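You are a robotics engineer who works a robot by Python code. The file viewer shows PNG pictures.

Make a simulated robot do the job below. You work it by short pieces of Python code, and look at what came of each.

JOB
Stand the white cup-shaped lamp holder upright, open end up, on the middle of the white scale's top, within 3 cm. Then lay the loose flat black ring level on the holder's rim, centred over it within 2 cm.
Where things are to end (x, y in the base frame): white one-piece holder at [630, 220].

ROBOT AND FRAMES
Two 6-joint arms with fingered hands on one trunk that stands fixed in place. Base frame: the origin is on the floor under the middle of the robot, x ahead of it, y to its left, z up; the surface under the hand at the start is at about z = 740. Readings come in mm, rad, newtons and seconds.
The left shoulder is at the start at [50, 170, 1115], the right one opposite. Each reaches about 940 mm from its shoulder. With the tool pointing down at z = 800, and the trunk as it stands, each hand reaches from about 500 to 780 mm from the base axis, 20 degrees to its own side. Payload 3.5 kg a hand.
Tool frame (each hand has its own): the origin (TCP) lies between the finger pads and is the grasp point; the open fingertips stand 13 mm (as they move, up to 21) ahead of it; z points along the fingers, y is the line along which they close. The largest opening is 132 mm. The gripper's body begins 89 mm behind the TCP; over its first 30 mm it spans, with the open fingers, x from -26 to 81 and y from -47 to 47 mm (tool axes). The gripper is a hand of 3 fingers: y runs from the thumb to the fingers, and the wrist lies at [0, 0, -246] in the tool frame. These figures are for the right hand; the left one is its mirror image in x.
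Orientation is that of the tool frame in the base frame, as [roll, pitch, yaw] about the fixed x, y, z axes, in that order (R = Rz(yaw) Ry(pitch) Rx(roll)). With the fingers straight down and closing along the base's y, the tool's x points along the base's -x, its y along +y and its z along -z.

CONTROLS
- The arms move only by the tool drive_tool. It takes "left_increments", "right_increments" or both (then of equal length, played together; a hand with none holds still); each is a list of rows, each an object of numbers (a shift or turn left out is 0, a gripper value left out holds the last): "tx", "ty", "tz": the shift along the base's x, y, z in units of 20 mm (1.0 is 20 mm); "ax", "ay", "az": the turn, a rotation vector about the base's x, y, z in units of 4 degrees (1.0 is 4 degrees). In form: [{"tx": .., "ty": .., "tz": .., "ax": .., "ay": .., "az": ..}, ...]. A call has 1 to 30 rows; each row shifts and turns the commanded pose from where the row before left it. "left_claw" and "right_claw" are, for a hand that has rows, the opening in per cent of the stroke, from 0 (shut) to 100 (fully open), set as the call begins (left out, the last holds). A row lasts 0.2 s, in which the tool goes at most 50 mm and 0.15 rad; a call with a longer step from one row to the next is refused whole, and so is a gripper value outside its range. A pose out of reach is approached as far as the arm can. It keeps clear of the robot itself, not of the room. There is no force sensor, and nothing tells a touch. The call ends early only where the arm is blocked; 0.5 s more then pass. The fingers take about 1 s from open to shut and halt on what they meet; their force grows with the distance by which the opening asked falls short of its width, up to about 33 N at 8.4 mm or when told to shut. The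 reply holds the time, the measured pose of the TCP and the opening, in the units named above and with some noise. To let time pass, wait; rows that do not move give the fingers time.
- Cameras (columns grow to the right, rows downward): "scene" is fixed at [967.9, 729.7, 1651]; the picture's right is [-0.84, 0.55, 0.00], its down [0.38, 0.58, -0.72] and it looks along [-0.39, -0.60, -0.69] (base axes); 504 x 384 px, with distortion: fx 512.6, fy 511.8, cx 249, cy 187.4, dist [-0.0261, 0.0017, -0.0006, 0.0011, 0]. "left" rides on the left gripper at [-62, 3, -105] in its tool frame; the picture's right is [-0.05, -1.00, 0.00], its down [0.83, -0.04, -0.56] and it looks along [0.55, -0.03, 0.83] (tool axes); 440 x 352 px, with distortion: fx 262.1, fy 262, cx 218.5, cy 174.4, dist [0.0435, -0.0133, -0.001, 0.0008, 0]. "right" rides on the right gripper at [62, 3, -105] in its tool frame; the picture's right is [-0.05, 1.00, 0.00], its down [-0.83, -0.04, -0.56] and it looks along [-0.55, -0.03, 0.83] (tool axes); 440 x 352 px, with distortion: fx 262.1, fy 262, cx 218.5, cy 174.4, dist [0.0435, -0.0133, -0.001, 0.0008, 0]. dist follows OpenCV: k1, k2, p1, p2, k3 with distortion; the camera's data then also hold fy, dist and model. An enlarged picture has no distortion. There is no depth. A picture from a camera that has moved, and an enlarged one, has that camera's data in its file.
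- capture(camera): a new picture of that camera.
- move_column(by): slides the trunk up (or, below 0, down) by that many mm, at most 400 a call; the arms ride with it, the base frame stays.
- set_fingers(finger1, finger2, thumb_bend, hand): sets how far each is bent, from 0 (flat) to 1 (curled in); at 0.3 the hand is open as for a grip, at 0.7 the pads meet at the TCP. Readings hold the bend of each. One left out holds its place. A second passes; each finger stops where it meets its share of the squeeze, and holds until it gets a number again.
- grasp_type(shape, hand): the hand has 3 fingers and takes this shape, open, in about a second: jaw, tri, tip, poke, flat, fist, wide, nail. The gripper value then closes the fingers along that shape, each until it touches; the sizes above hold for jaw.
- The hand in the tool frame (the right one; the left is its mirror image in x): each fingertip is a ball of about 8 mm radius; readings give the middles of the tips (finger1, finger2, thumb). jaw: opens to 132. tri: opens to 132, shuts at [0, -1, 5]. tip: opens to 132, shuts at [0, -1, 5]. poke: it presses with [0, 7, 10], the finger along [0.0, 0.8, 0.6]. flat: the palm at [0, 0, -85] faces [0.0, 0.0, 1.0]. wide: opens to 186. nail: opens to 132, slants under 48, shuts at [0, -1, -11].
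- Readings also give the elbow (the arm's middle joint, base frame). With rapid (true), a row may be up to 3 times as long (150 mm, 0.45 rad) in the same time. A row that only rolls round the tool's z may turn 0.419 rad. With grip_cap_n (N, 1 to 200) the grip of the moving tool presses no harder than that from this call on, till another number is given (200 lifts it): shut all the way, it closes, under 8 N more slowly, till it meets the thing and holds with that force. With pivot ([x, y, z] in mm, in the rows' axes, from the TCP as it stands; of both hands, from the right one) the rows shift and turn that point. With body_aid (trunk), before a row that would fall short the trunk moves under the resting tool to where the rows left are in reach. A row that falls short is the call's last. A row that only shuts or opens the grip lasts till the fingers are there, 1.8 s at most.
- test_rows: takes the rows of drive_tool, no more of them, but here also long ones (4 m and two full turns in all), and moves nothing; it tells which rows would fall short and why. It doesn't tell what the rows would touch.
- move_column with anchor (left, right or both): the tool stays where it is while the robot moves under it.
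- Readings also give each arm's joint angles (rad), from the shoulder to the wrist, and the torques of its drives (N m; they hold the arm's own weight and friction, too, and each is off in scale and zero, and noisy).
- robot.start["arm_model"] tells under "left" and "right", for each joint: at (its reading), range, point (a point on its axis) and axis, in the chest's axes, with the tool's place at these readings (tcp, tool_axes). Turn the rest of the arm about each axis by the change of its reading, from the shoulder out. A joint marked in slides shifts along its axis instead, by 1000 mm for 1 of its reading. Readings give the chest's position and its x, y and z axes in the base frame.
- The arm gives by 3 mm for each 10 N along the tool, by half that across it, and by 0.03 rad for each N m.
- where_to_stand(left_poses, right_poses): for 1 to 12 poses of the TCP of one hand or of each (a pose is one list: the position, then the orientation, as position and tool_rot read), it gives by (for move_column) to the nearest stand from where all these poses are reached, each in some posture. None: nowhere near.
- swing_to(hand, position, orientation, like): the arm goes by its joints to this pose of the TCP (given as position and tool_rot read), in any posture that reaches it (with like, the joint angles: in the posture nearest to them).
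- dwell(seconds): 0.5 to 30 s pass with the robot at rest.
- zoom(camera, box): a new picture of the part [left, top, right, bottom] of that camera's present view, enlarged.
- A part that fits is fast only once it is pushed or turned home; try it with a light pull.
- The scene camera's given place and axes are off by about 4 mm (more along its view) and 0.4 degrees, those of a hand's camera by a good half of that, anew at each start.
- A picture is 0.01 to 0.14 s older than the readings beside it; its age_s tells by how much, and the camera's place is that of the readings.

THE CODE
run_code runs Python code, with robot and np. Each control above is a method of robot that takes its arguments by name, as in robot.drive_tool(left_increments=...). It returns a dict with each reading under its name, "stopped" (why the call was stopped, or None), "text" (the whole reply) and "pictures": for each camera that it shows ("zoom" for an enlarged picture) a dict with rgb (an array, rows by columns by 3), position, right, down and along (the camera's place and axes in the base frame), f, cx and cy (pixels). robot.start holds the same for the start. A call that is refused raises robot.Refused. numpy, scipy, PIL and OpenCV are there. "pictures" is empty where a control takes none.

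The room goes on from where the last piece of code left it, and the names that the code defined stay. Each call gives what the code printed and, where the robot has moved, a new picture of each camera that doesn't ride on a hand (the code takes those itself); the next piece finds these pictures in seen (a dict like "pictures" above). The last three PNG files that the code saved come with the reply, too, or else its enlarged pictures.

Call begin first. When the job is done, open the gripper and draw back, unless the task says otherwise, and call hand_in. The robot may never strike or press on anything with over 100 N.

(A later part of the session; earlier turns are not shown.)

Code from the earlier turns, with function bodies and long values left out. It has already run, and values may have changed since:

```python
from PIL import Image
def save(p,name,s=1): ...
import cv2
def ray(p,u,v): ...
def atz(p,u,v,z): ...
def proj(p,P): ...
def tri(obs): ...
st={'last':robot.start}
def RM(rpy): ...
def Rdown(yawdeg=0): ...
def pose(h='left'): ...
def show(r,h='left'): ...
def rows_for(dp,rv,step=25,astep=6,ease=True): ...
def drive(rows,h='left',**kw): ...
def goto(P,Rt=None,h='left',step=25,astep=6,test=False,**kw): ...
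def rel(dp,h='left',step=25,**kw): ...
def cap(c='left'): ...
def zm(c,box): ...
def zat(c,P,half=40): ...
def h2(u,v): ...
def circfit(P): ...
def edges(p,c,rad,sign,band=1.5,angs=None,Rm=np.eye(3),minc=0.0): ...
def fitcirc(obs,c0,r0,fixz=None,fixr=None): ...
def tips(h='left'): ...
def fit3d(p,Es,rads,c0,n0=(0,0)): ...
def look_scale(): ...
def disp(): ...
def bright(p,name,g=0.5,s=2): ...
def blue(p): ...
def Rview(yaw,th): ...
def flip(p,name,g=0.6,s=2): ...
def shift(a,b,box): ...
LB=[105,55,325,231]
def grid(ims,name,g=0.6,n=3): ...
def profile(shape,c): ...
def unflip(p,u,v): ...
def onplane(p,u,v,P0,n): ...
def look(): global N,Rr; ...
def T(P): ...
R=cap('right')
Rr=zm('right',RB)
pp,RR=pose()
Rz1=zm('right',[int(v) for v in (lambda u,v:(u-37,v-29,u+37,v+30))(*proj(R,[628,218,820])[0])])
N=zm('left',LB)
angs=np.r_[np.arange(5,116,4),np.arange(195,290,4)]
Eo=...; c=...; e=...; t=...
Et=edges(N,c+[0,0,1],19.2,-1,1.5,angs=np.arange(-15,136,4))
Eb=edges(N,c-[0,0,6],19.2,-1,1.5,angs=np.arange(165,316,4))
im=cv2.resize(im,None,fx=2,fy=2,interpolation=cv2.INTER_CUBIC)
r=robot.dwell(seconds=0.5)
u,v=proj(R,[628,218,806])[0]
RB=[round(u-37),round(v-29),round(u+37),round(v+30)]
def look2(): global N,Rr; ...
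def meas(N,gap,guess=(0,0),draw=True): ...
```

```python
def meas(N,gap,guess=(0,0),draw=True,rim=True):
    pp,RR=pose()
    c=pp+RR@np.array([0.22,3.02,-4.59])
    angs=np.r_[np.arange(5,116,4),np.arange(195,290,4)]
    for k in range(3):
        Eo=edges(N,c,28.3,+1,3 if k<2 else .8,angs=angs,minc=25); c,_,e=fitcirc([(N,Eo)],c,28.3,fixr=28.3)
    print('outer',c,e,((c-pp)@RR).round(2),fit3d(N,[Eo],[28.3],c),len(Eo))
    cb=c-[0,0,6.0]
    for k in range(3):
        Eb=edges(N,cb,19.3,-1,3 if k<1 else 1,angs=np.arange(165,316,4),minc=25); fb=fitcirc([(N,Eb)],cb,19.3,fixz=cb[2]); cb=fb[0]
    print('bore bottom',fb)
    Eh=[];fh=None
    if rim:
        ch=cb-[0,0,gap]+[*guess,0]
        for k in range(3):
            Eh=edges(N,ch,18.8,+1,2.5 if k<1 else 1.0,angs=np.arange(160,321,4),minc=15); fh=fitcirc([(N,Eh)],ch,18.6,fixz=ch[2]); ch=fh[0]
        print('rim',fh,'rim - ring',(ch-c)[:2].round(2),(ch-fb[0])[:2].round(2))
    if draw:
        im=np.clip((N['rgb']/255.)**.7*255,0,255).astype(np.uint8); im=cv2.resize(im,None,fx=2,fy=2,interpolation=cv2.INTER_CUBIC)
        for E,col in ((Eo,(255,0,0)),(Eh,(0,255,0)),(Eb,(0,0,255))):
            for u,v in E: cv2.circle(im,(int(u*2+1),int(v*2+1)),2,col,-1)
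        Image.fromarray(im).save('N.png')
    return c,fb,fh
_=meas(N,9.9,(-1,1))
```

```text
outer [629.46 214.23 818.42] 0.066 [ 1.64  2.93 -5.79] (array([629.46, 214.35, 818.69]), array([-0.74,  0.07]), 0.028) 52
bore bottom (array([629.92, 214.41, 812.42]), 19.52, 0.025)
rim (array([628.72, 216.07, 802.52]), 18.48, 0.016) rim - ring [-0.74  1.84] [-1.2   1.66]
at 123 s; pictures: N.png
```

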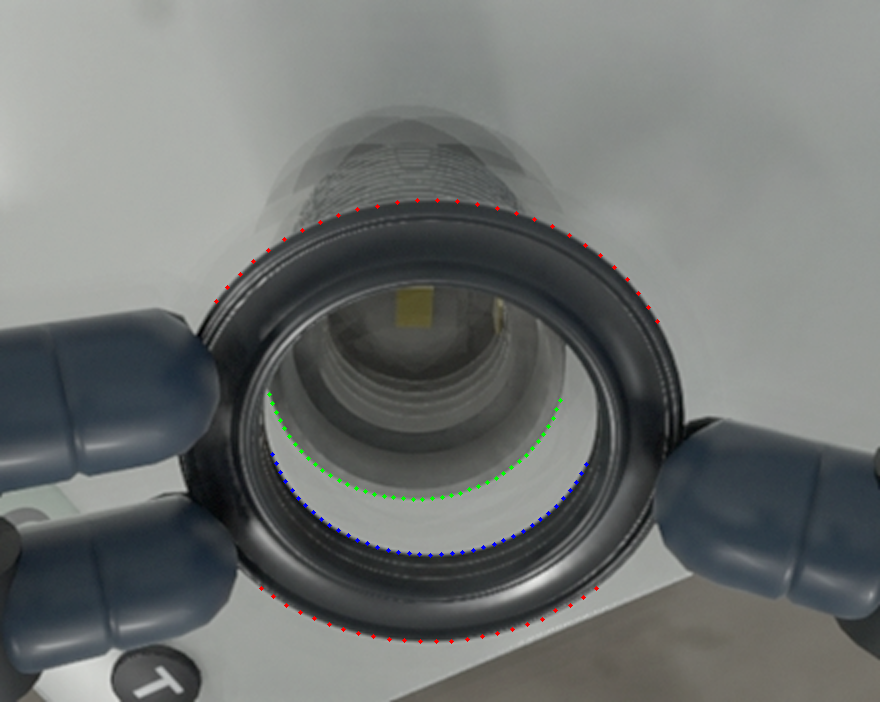

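```python
rel([-1.0,1.7,-6.5],step=3)
r=robot.dwell(seconds=0.5); st['last']=r; show(r)
look2()
```

```text
t 123.8 pos [630.9, 217.1, 805.9] rot [-3.1, 0.028, -2.096] w 46.6 stopped None
t 124.3 pos [630.9, 217.3, 806.0] rot [-3.1, 0.028, -2.096] w 46.6 stopped None
at 124 s; pictures: scene, N.png, Rr.png, Sz.png
```

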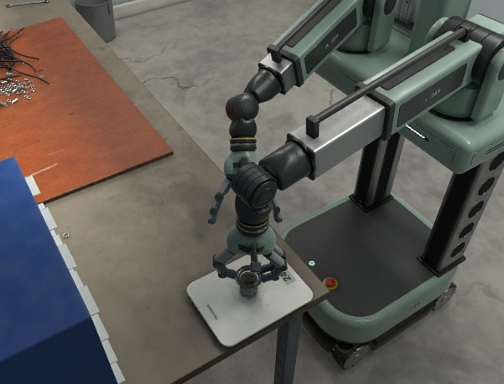

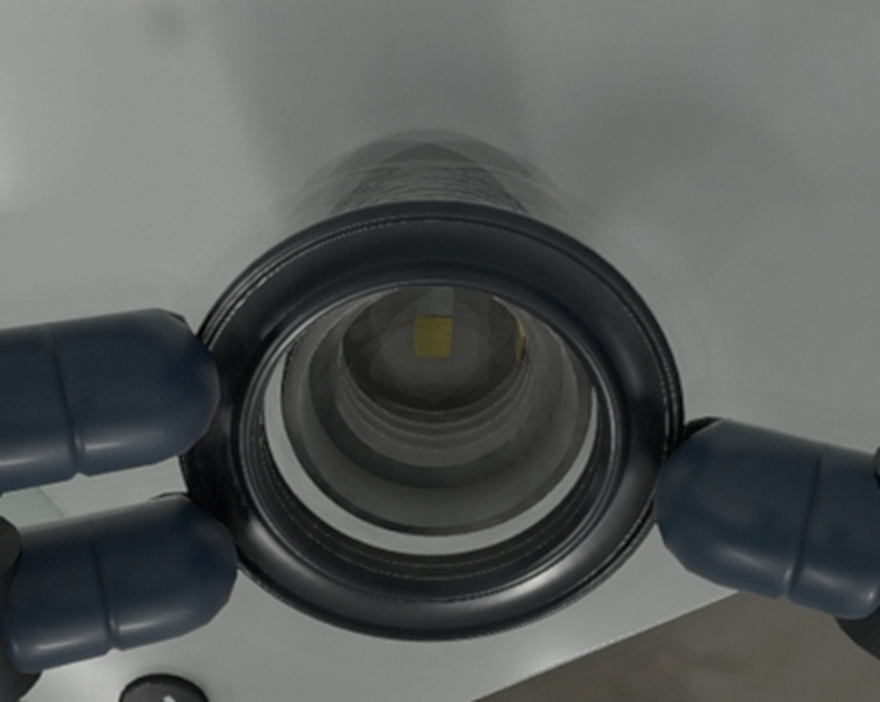

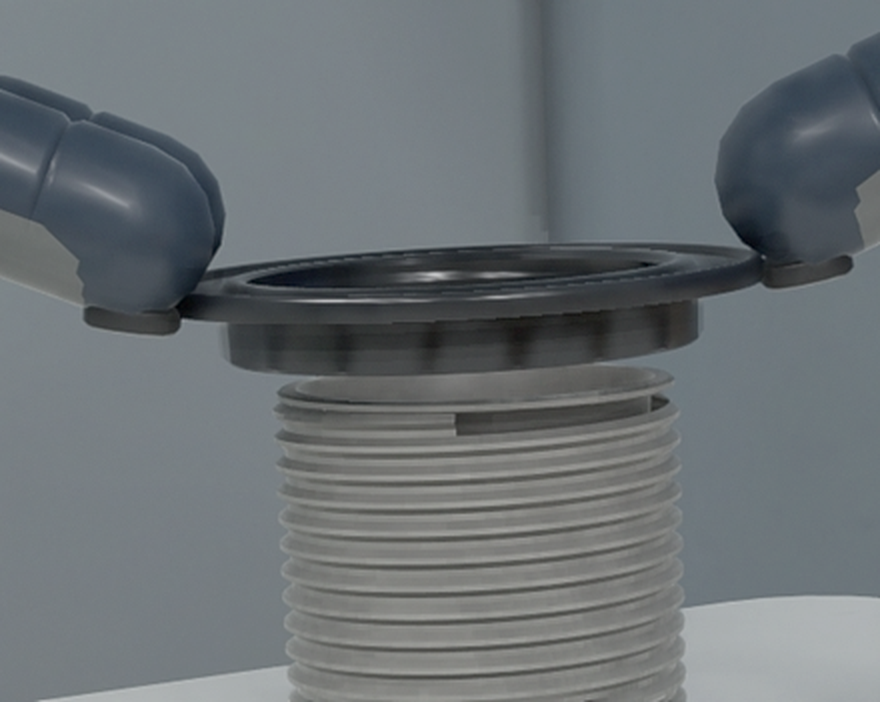

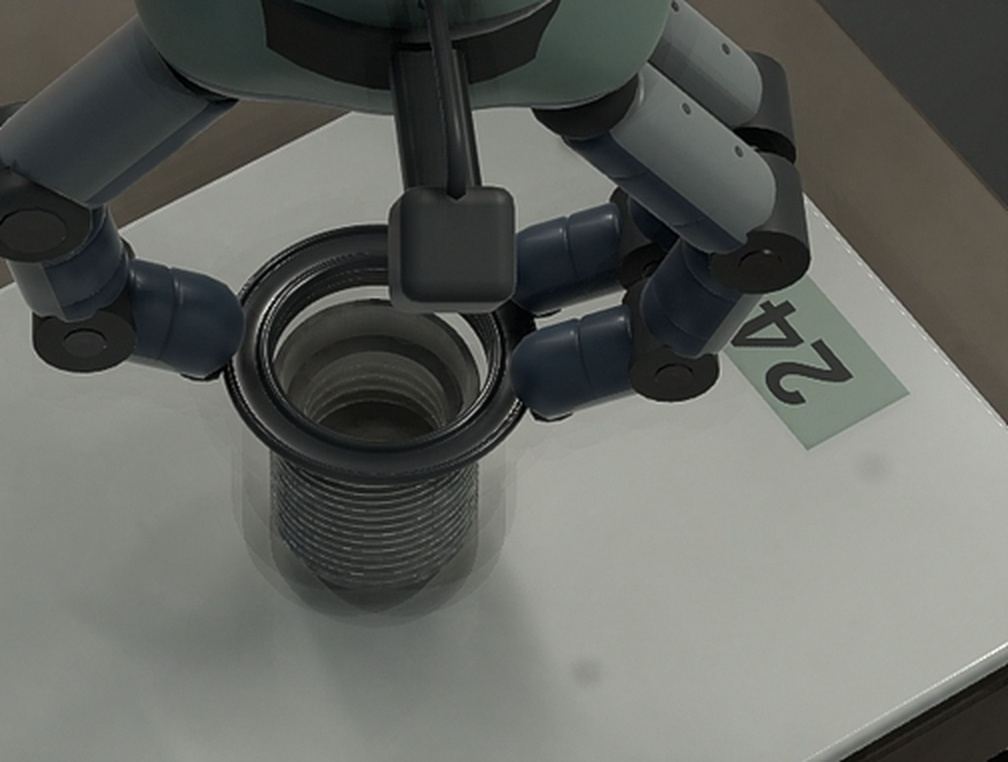

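```python
Rref=Rr
def side(Rr):
    # hub position against reference (hub bottom centre 462,349 at 2x), rim centre 476,388
    s=shift(Rref,Rr,(215,235,720,362)); h=shift(Rref,Rr,(260,450,700,600))
    x=462+2*s[0]; y=349+2*s[1]; xr=476+2*h[0]; yr=388+2*h[1]
    gap=(yr-y)/11.2; lat=(x+0.04*(yr-y)-xr)/10.9
    print('side: gap %.2f lateral(+=thumb side) %.2f holder shift'%(gap,lat),np.round(h,2)); return gap,lat
g,l=side(Rr)
_=meas(N,g,(0,0),draw=False)
rel([0.8,-0.5,-2])
r=robot.dwell(seconds=0.5); st['last']=r; show(r)
look2(); g,l=side(Rr); _=meas(N,g,(0,0),draw=False)
```

```text
side: gap 3.48 lateral(+=thumb side) -1.14 holder shift [ 0. -0.]
outer [628.5  217.69 810.71] 0.048 [ 0.73  2.07 -4.82] (array([628.49, 217.8 , 810.93]), array([-0.64,  0.08]), 0.029) 52
bore bottom (array([628.94, 217.9 , 804.71]), 19.52, 0.017)
rim (array([629.22, 216.98, 801.23]), 18.49, 0.016) rim - ring [ 0.72 -0.71] [ 0.28 -0.92]
t 125.5 pos [631.5, 217.3, 804.4] rot [-3.1, 0.028, -2.096] w 46.6 stopped None
t 126.0 pos [631.6, 217.2, 804.3] rot [-3.1, 0.028, -2.096] w 46.6 stopped None
side: gap 1.00 lateral(+=thumb side) -0.11 holder shift [0.17 0.02]
outer [628.59 217.84 808.48] 0.056 [ 0.84  2.75 -4.32] (array([628.57, 217.92, 808.62]), array([-0.61,  0.18]), 0.022) 52
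bore bottom (array([628.97, 217.99, 802.48]), 19.48, 0.007)
rim (array([628.24, 217.37, 801.48]), 18.53, 0.015) rim - ring [-0.35 -0.47] [-0.73 -0.62]
at 126 s; pictures: scene, N.png, Rr.png, Sz.png
```

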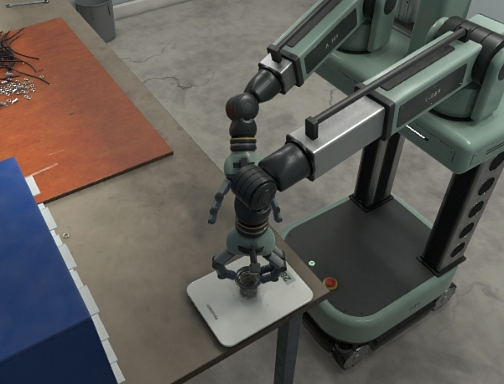

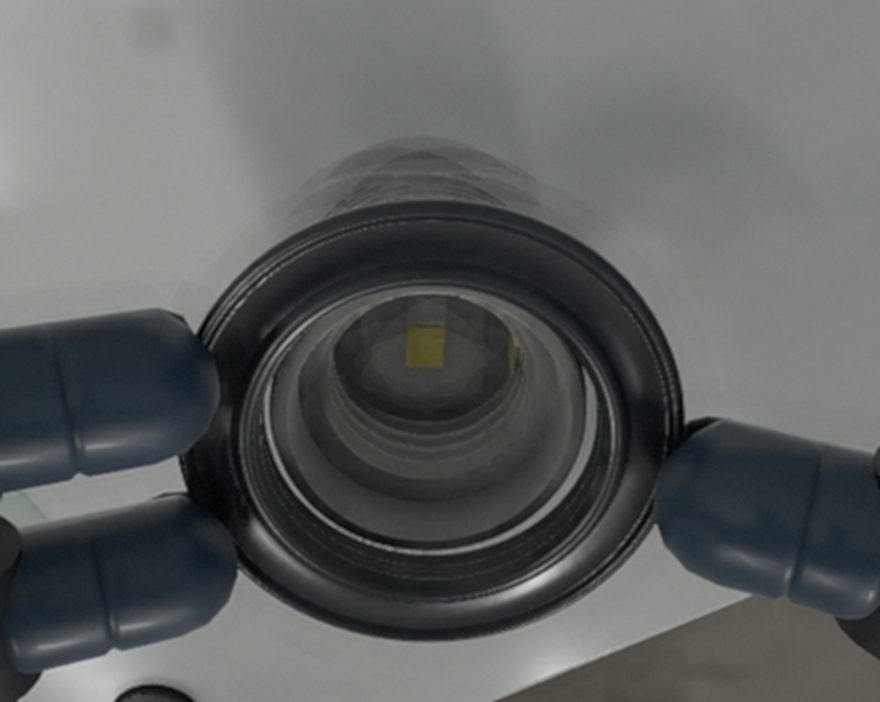

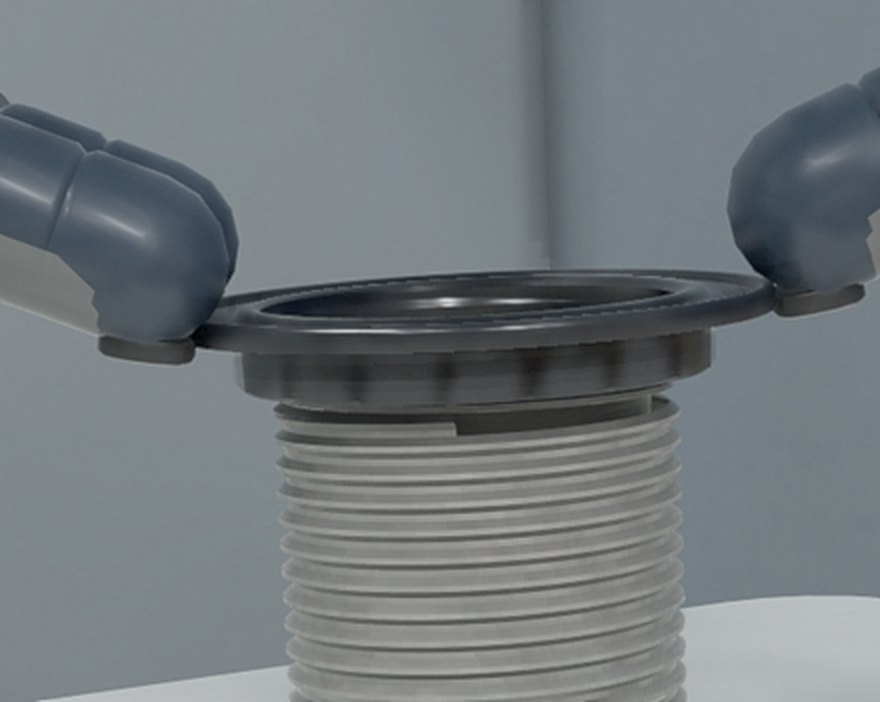

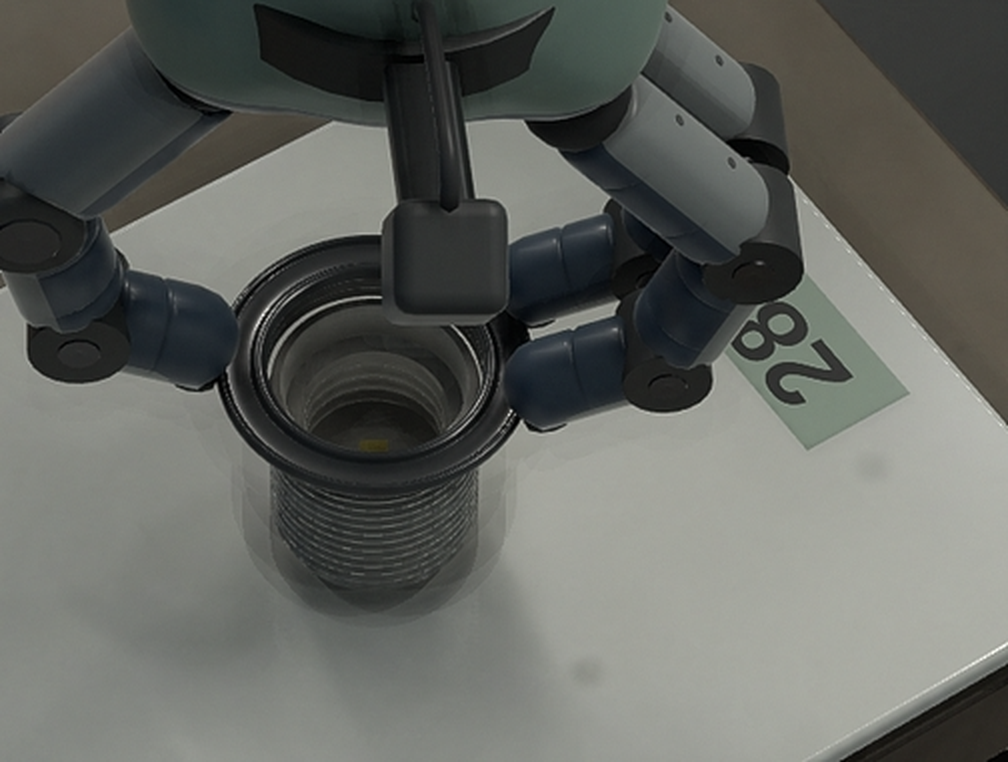

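```python
rel([-0.3,-0.4,-0.7])
r=robot.dwell(seconds=0.8); st['last']=r; show(r)
look2(); g,l=side(Rr); _=meas(N,g,(0,0),draw=False)
Rd=zat('right',[545,220,761],30); 
Image.fromarray(np.hstack([np.array(Image.open('Sz.png').resize((931,704))),np.array(Image.fromarray(np.ascontiguousarray(Rd['rgb'][::-1,::-1])).resize((880,704)))])).save('Sz.png')
```

```text
t 126.4 pos [631.5, 217.1, 804.3] rot [-3.1, 0.028, -2.096] w 46.6 stopped None
t 127.2 pos [632.2, 215.9, 804.0] rot [-3.1, 0.028, -2.096] w 46.6 stopped None
side: gap 1.12 lateral(+=thumb side) -0.15 holder shift [0.21 0.02]
outer [628.87 216.74 808.6 ] 0.058 [ 0.81  3.11 -4.76] (array([628.86, 216.86, 808.86]), array([-0.75,  0.08]), 0.023) 52
bore bottom (array([629.33, 216.94, 802.6 ]), 19.53, 0.021)
rim (array([628.95, 216.94, 801.48]), 18.53, 0.012) rim - ring [0.08 0.2 ] [-0.38  0.  ]
at 127 s; pictures: scene, N.png, Rr.png, Sz.png
```

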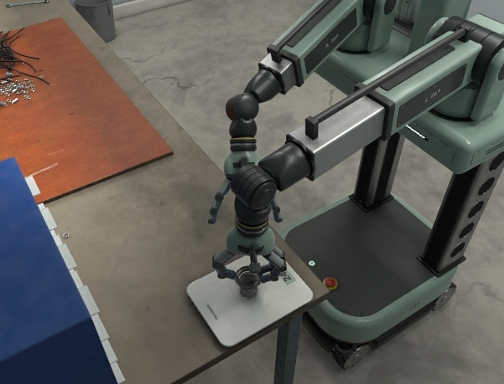

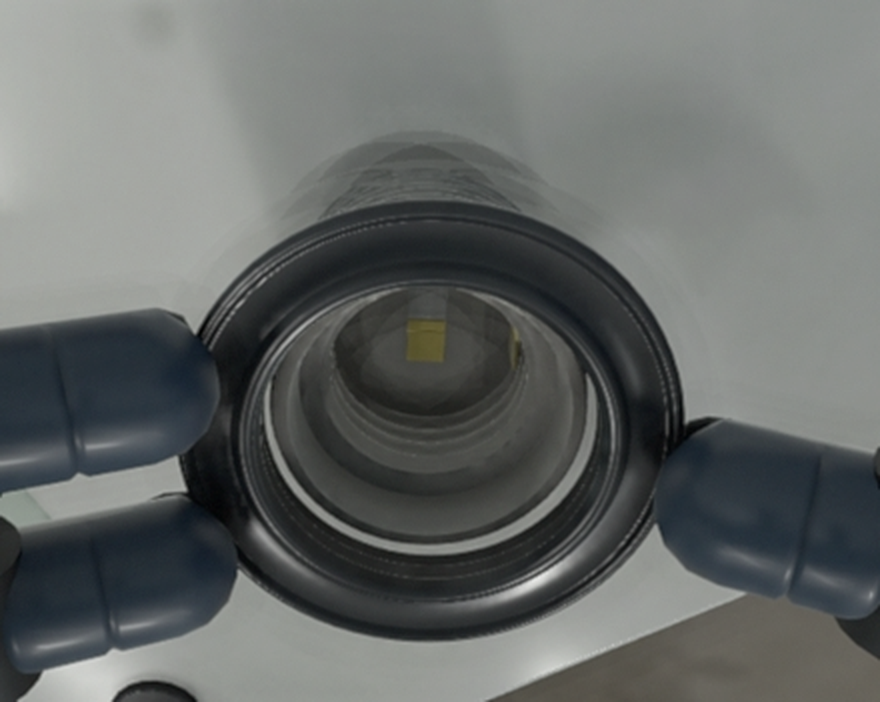

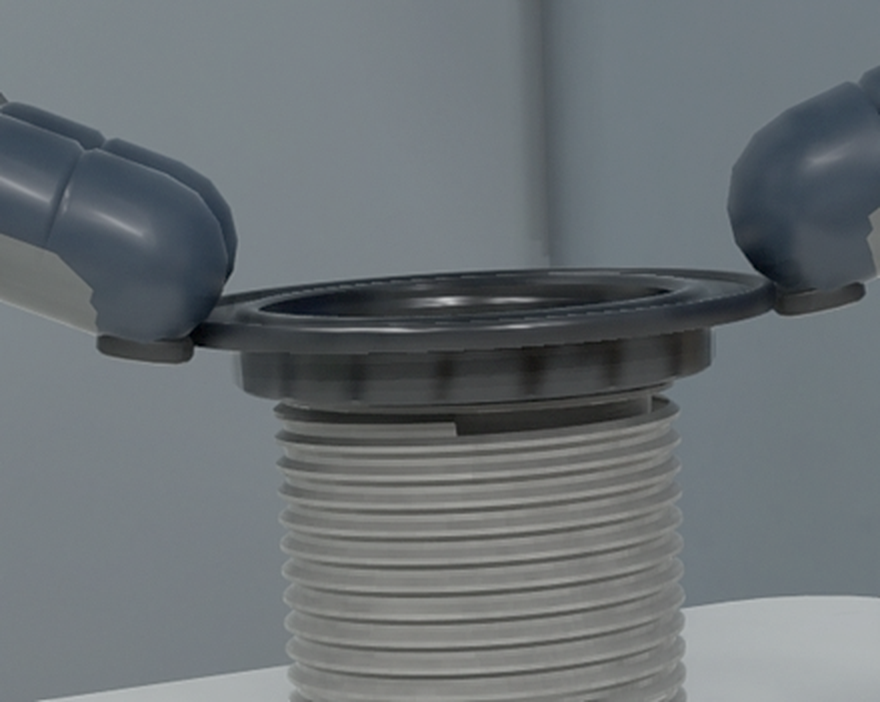

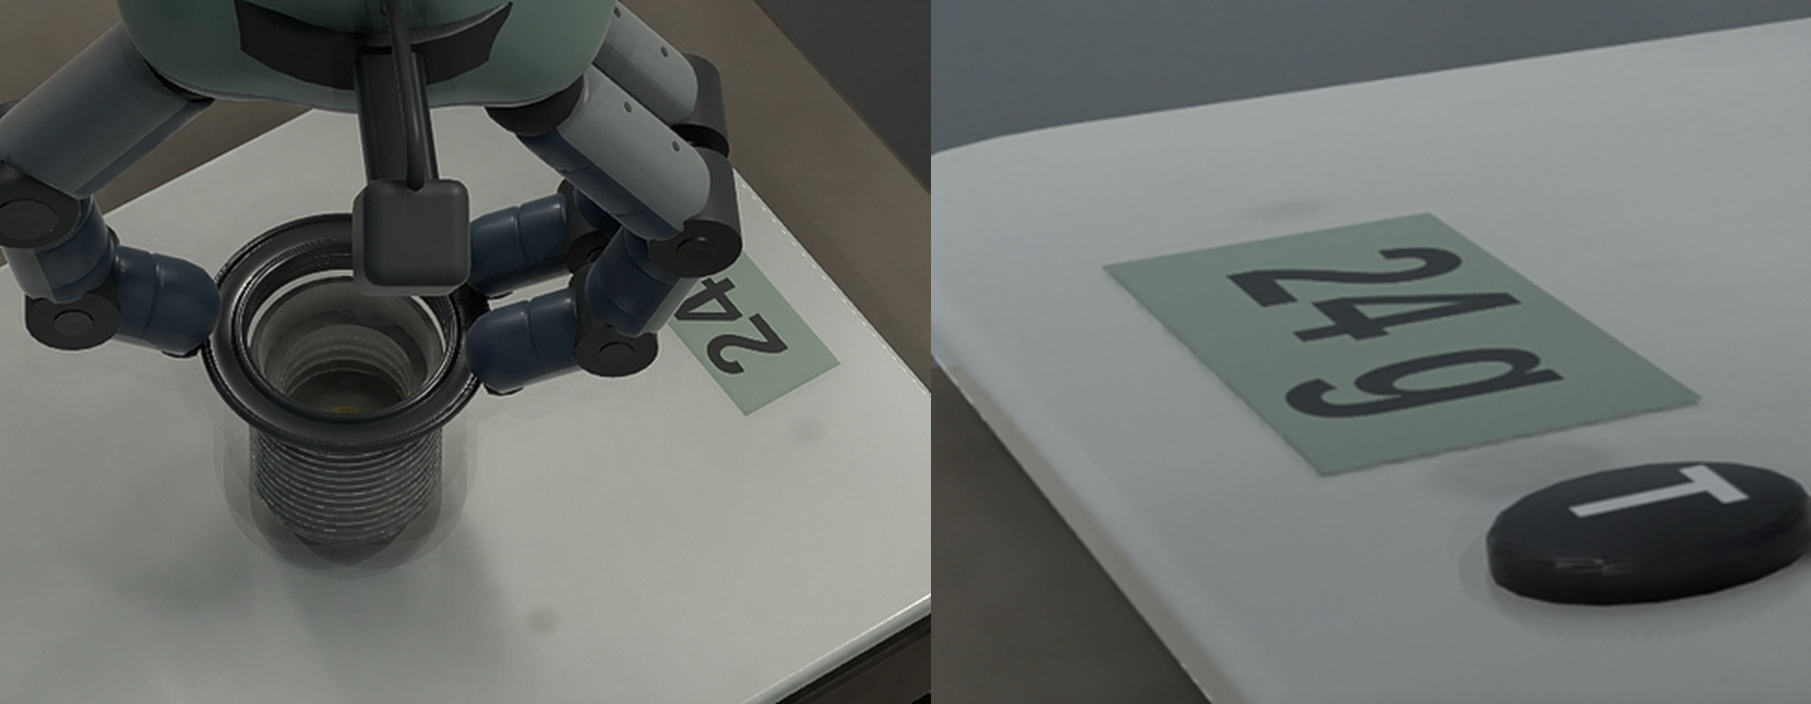

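```python
def look3(rim=True):
    global g,l,Rd
    look2(); g,l=side(Rr)
    try: meas(N,g,(0,0),draw=False,rim=rim)
    except Exception as ex: print('meas failed',ex)
    Rd=zat('right',[545,220,761],30)
    Image.fromarray(np.hstack([np.array(Image.open('Sz.png').resize((931,704))),np.array(Image.fromarray(np.ascontiguousarray(Rd['rgb'][::-1,::-1])).resize((440,704)))])).save('Sz.png')
rel([0,0,-0.8])
r=robot.dwell(seconds=1.2); st['last']=r; show(r)
look3()
```

```text
t 127.8 pos [632.1, 215.5, 802.9] rot [-3.1, 0.028, -2.096] w 46.6 stopped None
t 129.0 pos [632.2, 215.3, 802.7] rot [-3.1, 0.028, -2.096] w 46.6 stopped None
side: gap 0.41 lateral(+=thumb side) 0.41 holder shift [ 2.66 -0.16]
outer [629.23 216.39 809.28] 0.059 [ 0.36  2.84 -6.72] (array([629.21, 216.45, 809.37]), array([-0.56,  0.21]), 0.029) 52
bore bottom (array([629.64, 216.61, 803.28]), 19.54, 0.024)
rim (array([628.94, 216.58, 802.87]), 18.46, 0.025) rim - ring [-0.29  0.19] [-0.7  -0.03]
at 129 s; pictures: scene, N.png, Rr.png, Sz.png
```

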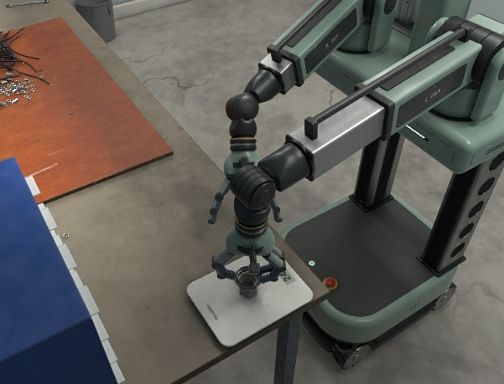

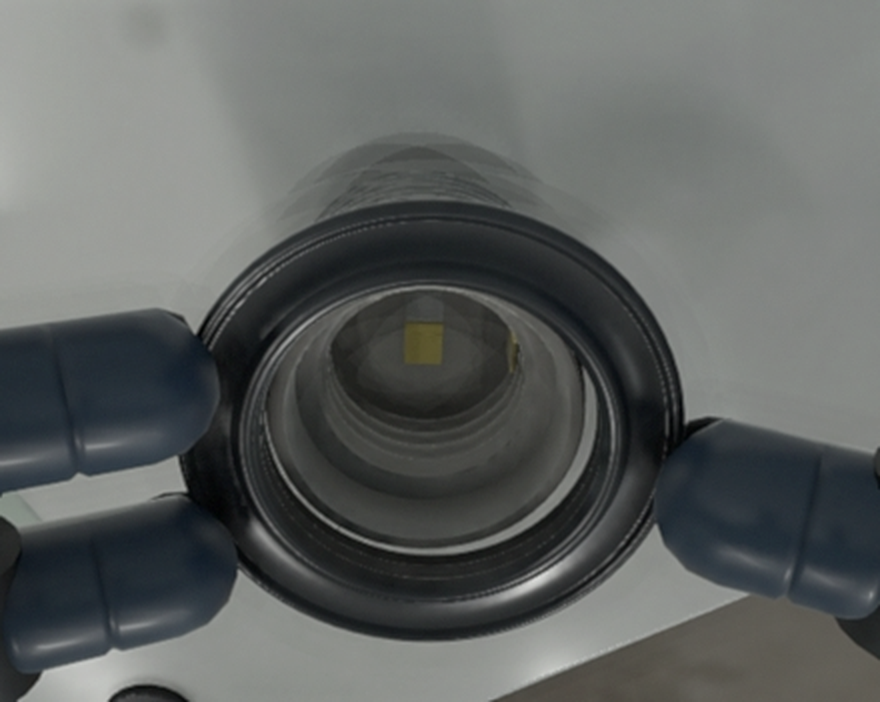

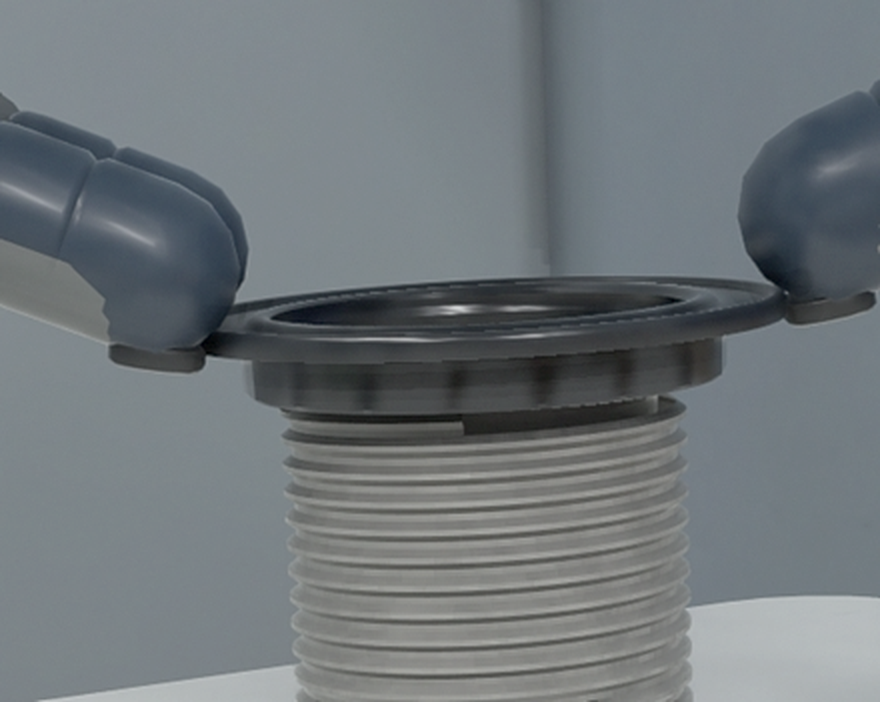

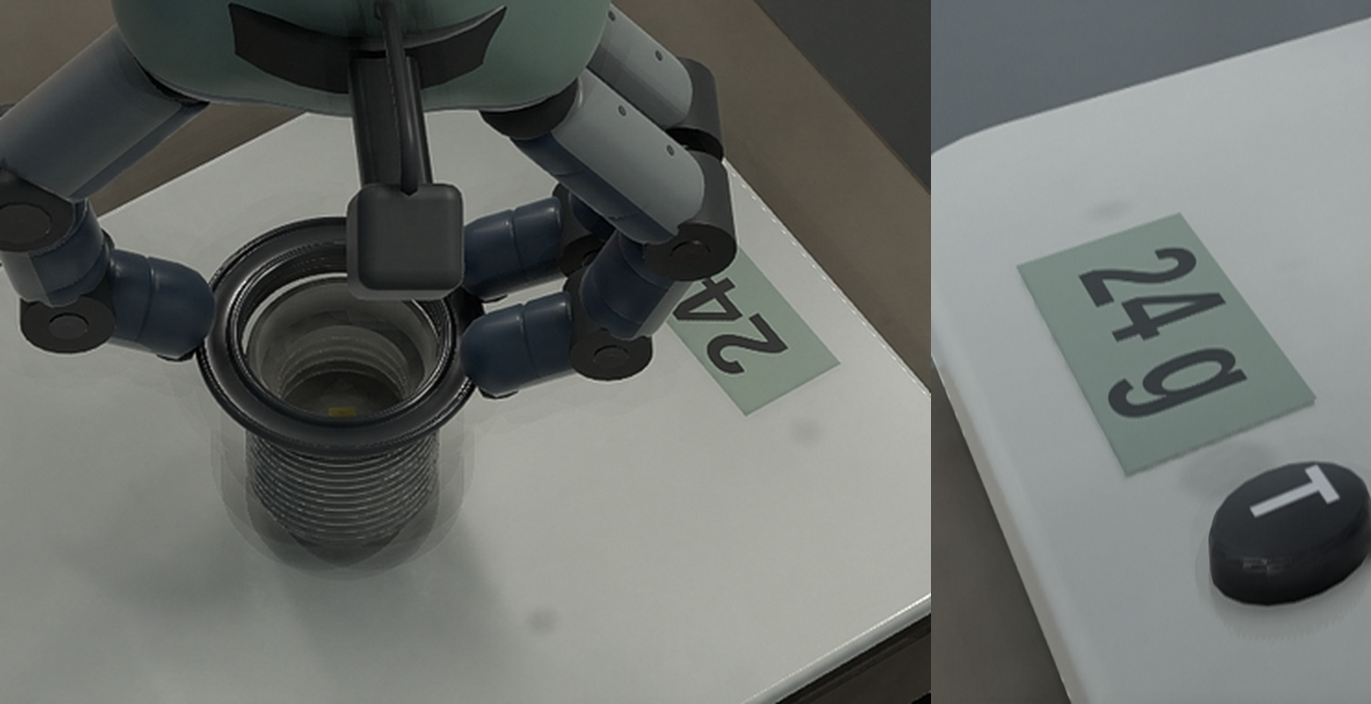

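```python
rel([-0.3,0.2,-1.0])
r=robot.dwell(seconds=1.2); st['last']=r; show(r)
look3()
```

```text
t 129.4 pos [632.8, 216.7, 801.8] rot [-3.1, 0.028, -2.096] w 46.6 stopped None
t 130.6 pos [632.6, 216.9, 801.6] rot [-3.1, 0.028, -2.096] w 46.6 stopped None
side: gap -0.34 lateral(+=thumb side) -0.06 holder shift [ 0.42 -0.18]
outer [629.21 216.84 807.74] 0.059 [ 1.58  2.64 -6.3 ] (array([629.19, 216.93, 807.9 ]), array([-0.67,  0.17]), 0.026) 52
bore bottom (array([629.57, 216.88, 801.74]), 19.45, 0.024)
rim (array([629.53, 216.91, 802.08]), 18.65, 0.019) rim - ring [0.32 0.07] [-0.04  0.03]
at 131 s; pictures: scene, N.png, Rr.png, Sz.png
```

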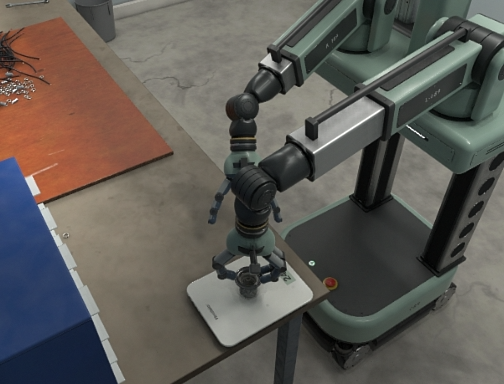

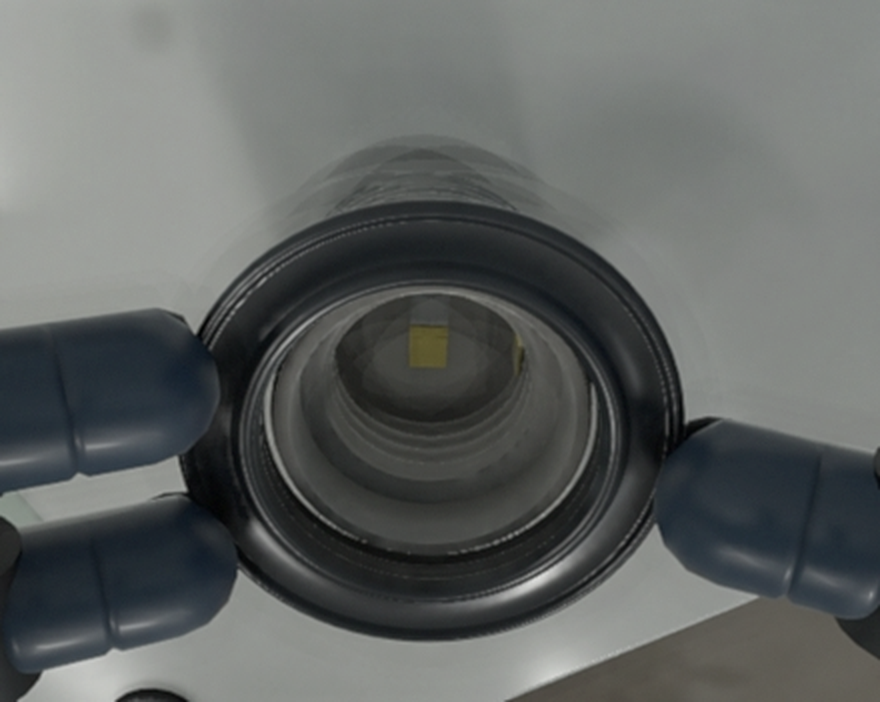

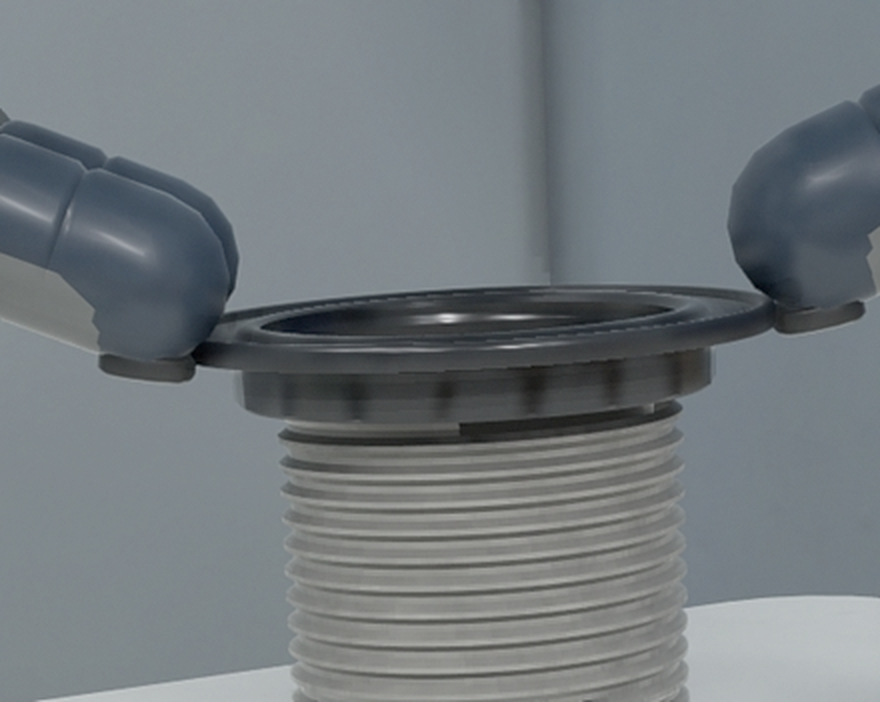

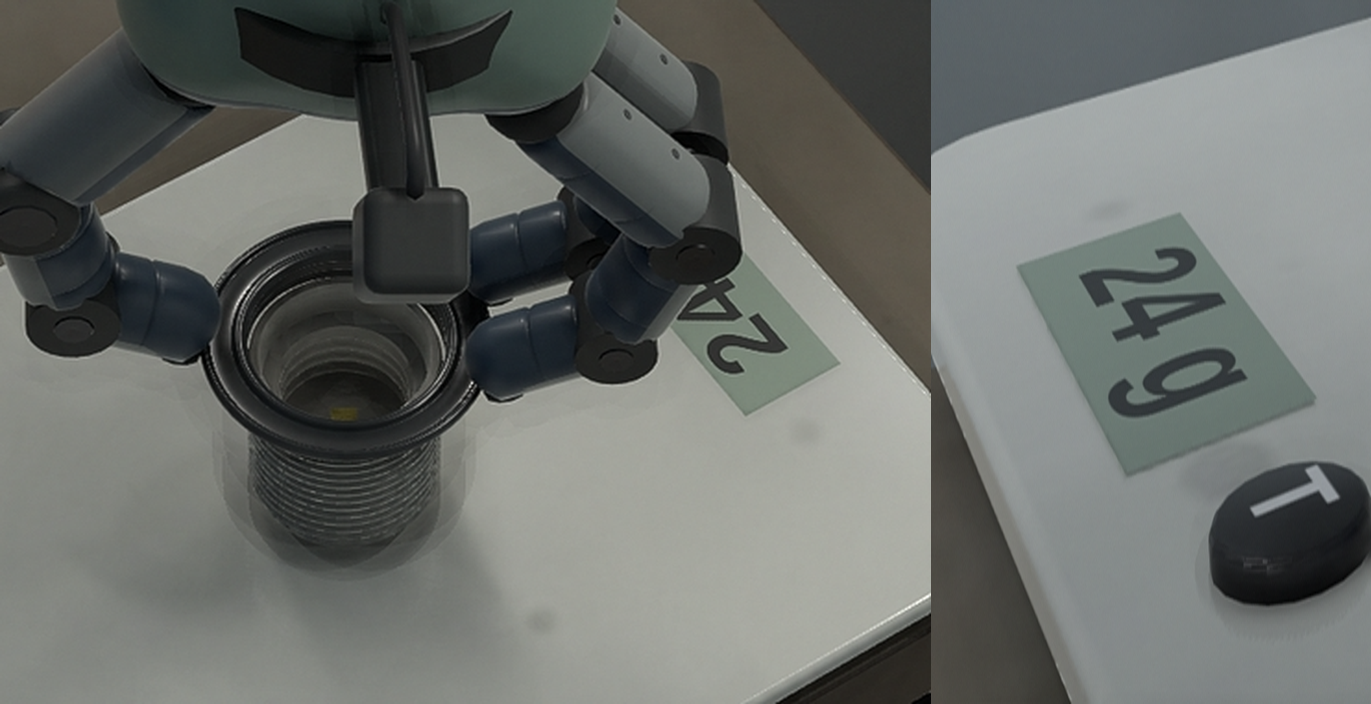

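```python
rel([0,0,-1.2])
r=robot.dwell(seconds=1.2); st['last']=r; show(r)
look3(False)
```

```text
t 131.0 pos [631.8, 217.4, 801.0] rot [-3.1, 0.028, -2.096] w 46.6 stopped None
t 132.2 pos [631.7, 217.4, 800.9] rot [-3.1, 0.028, -2.096] w 46.6 stopped None
side: gap 1.17 lateral(+=thumb side) 0.56 holder shift [-2.1  14.16]
outer [628.93 217.23 804.88] 0.057 [ 1.42  2.14 -4.11] (array([628.89, 217.29, 804.97]), array([-0.61,  0.23]), 0.019) 52
bore bottom (array([629.09, 217.07, 798.88]), 19.32, 0.048)
at 132 s; pictures: scene, N.png, Rr.png, Sz.png
```

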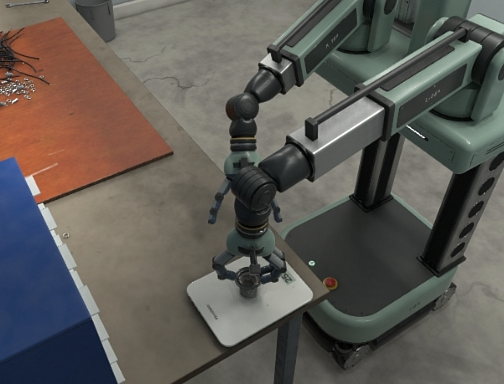

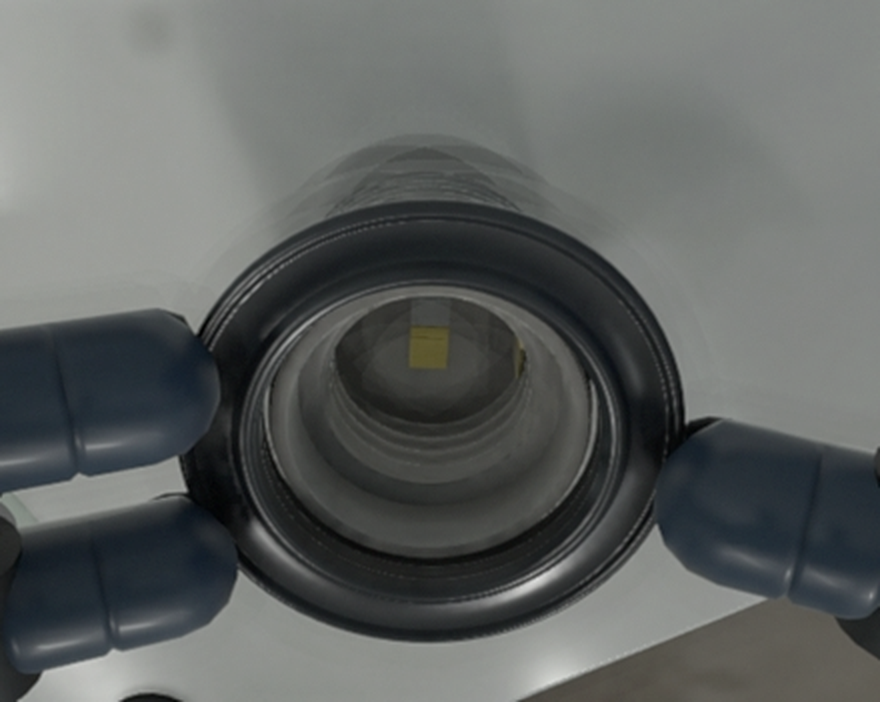

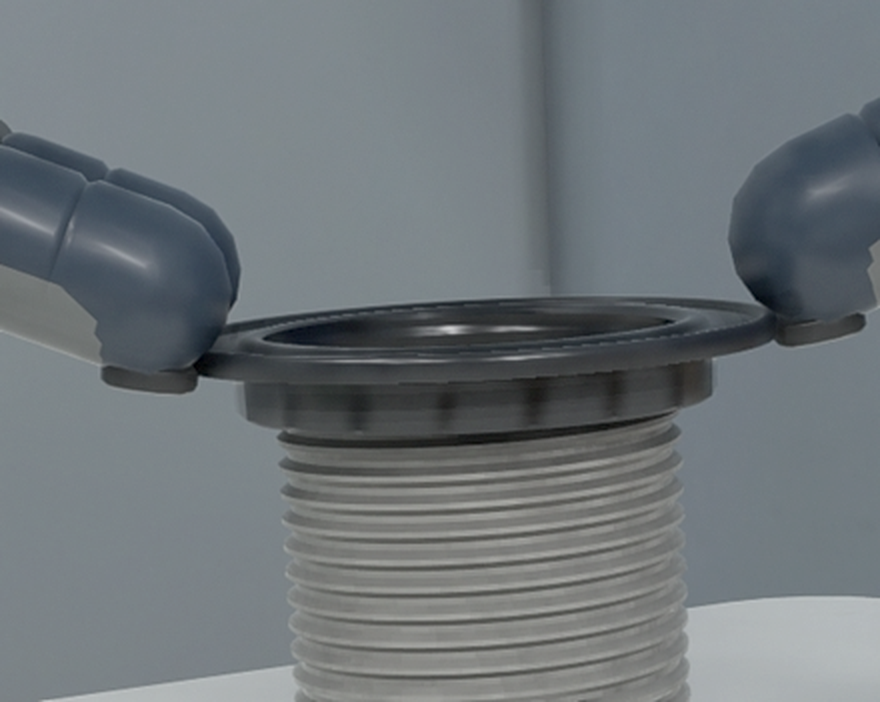

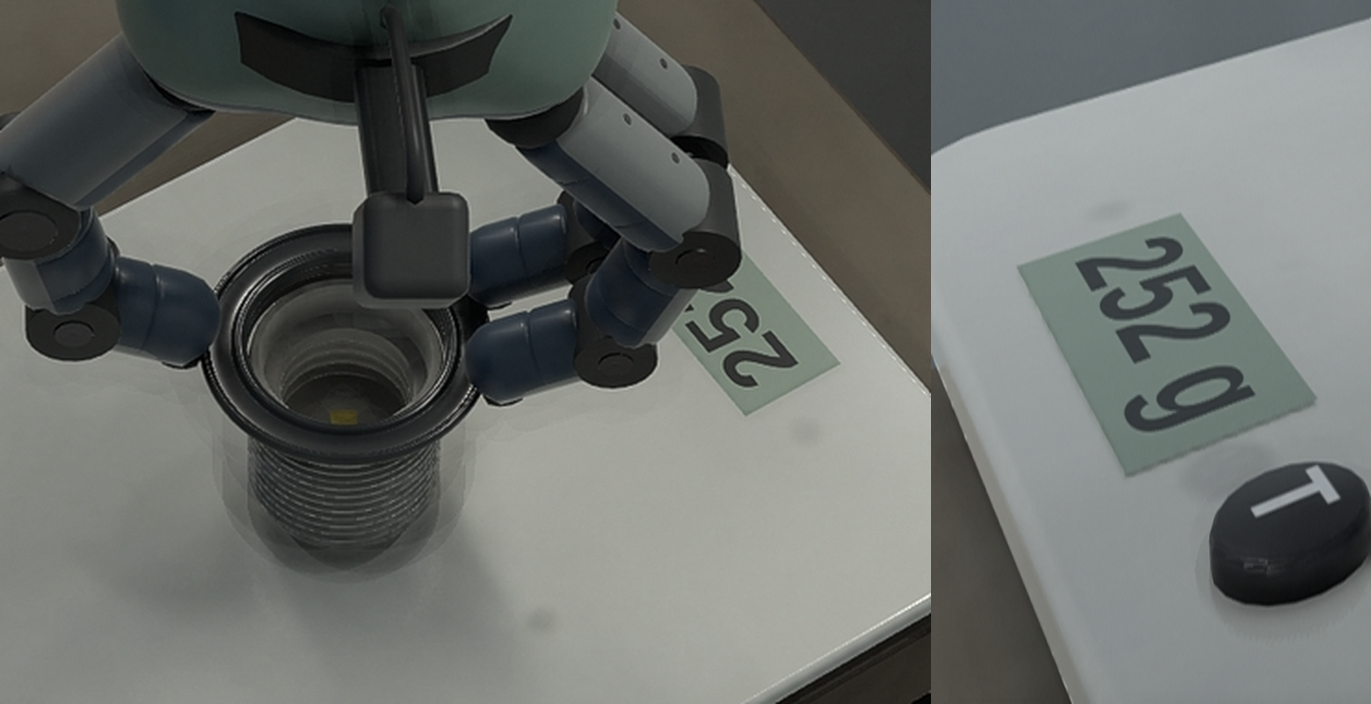

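```python
Rseat=Rr
rel([0,0,0.7])
r=robot.dwell(seconds=1.2); st['last']=r; show(r)
look3(False)
print('ring shift vs seated (mm)',np.array(shift(Rseat,Rr,(215,290,760,410)))*2/11.2)
```

```text
t 132.6 pos [631.6, 217.3, 801.0] rot [-3.1, 0.028, -2.096] w 46.6 stopped None
t 133.9 pos [631.4, 217.2, 801.1] rot [-3.1, 0.028, -2.096] w 46.6 stopped None
side: gap 1.29 lateral(+=thumb side) 0.94 holder shift [-5.42 13.97]
outer [628.61 217.11 804.95] 0.053 [ 1.37  2.21 -3.98] (array([628.59, 217.18, 805.06]), array([-0.55,  0.17]), 0.018) 52
bore bottom (array([628.82, 217.  , 798.95]), 19.38, 0.049)
ring shift vs seated (mm) [-0.20178571 -0.1375    ]
at 134 s; pictures: scene, N.png, Rr.png, Sz.png
```

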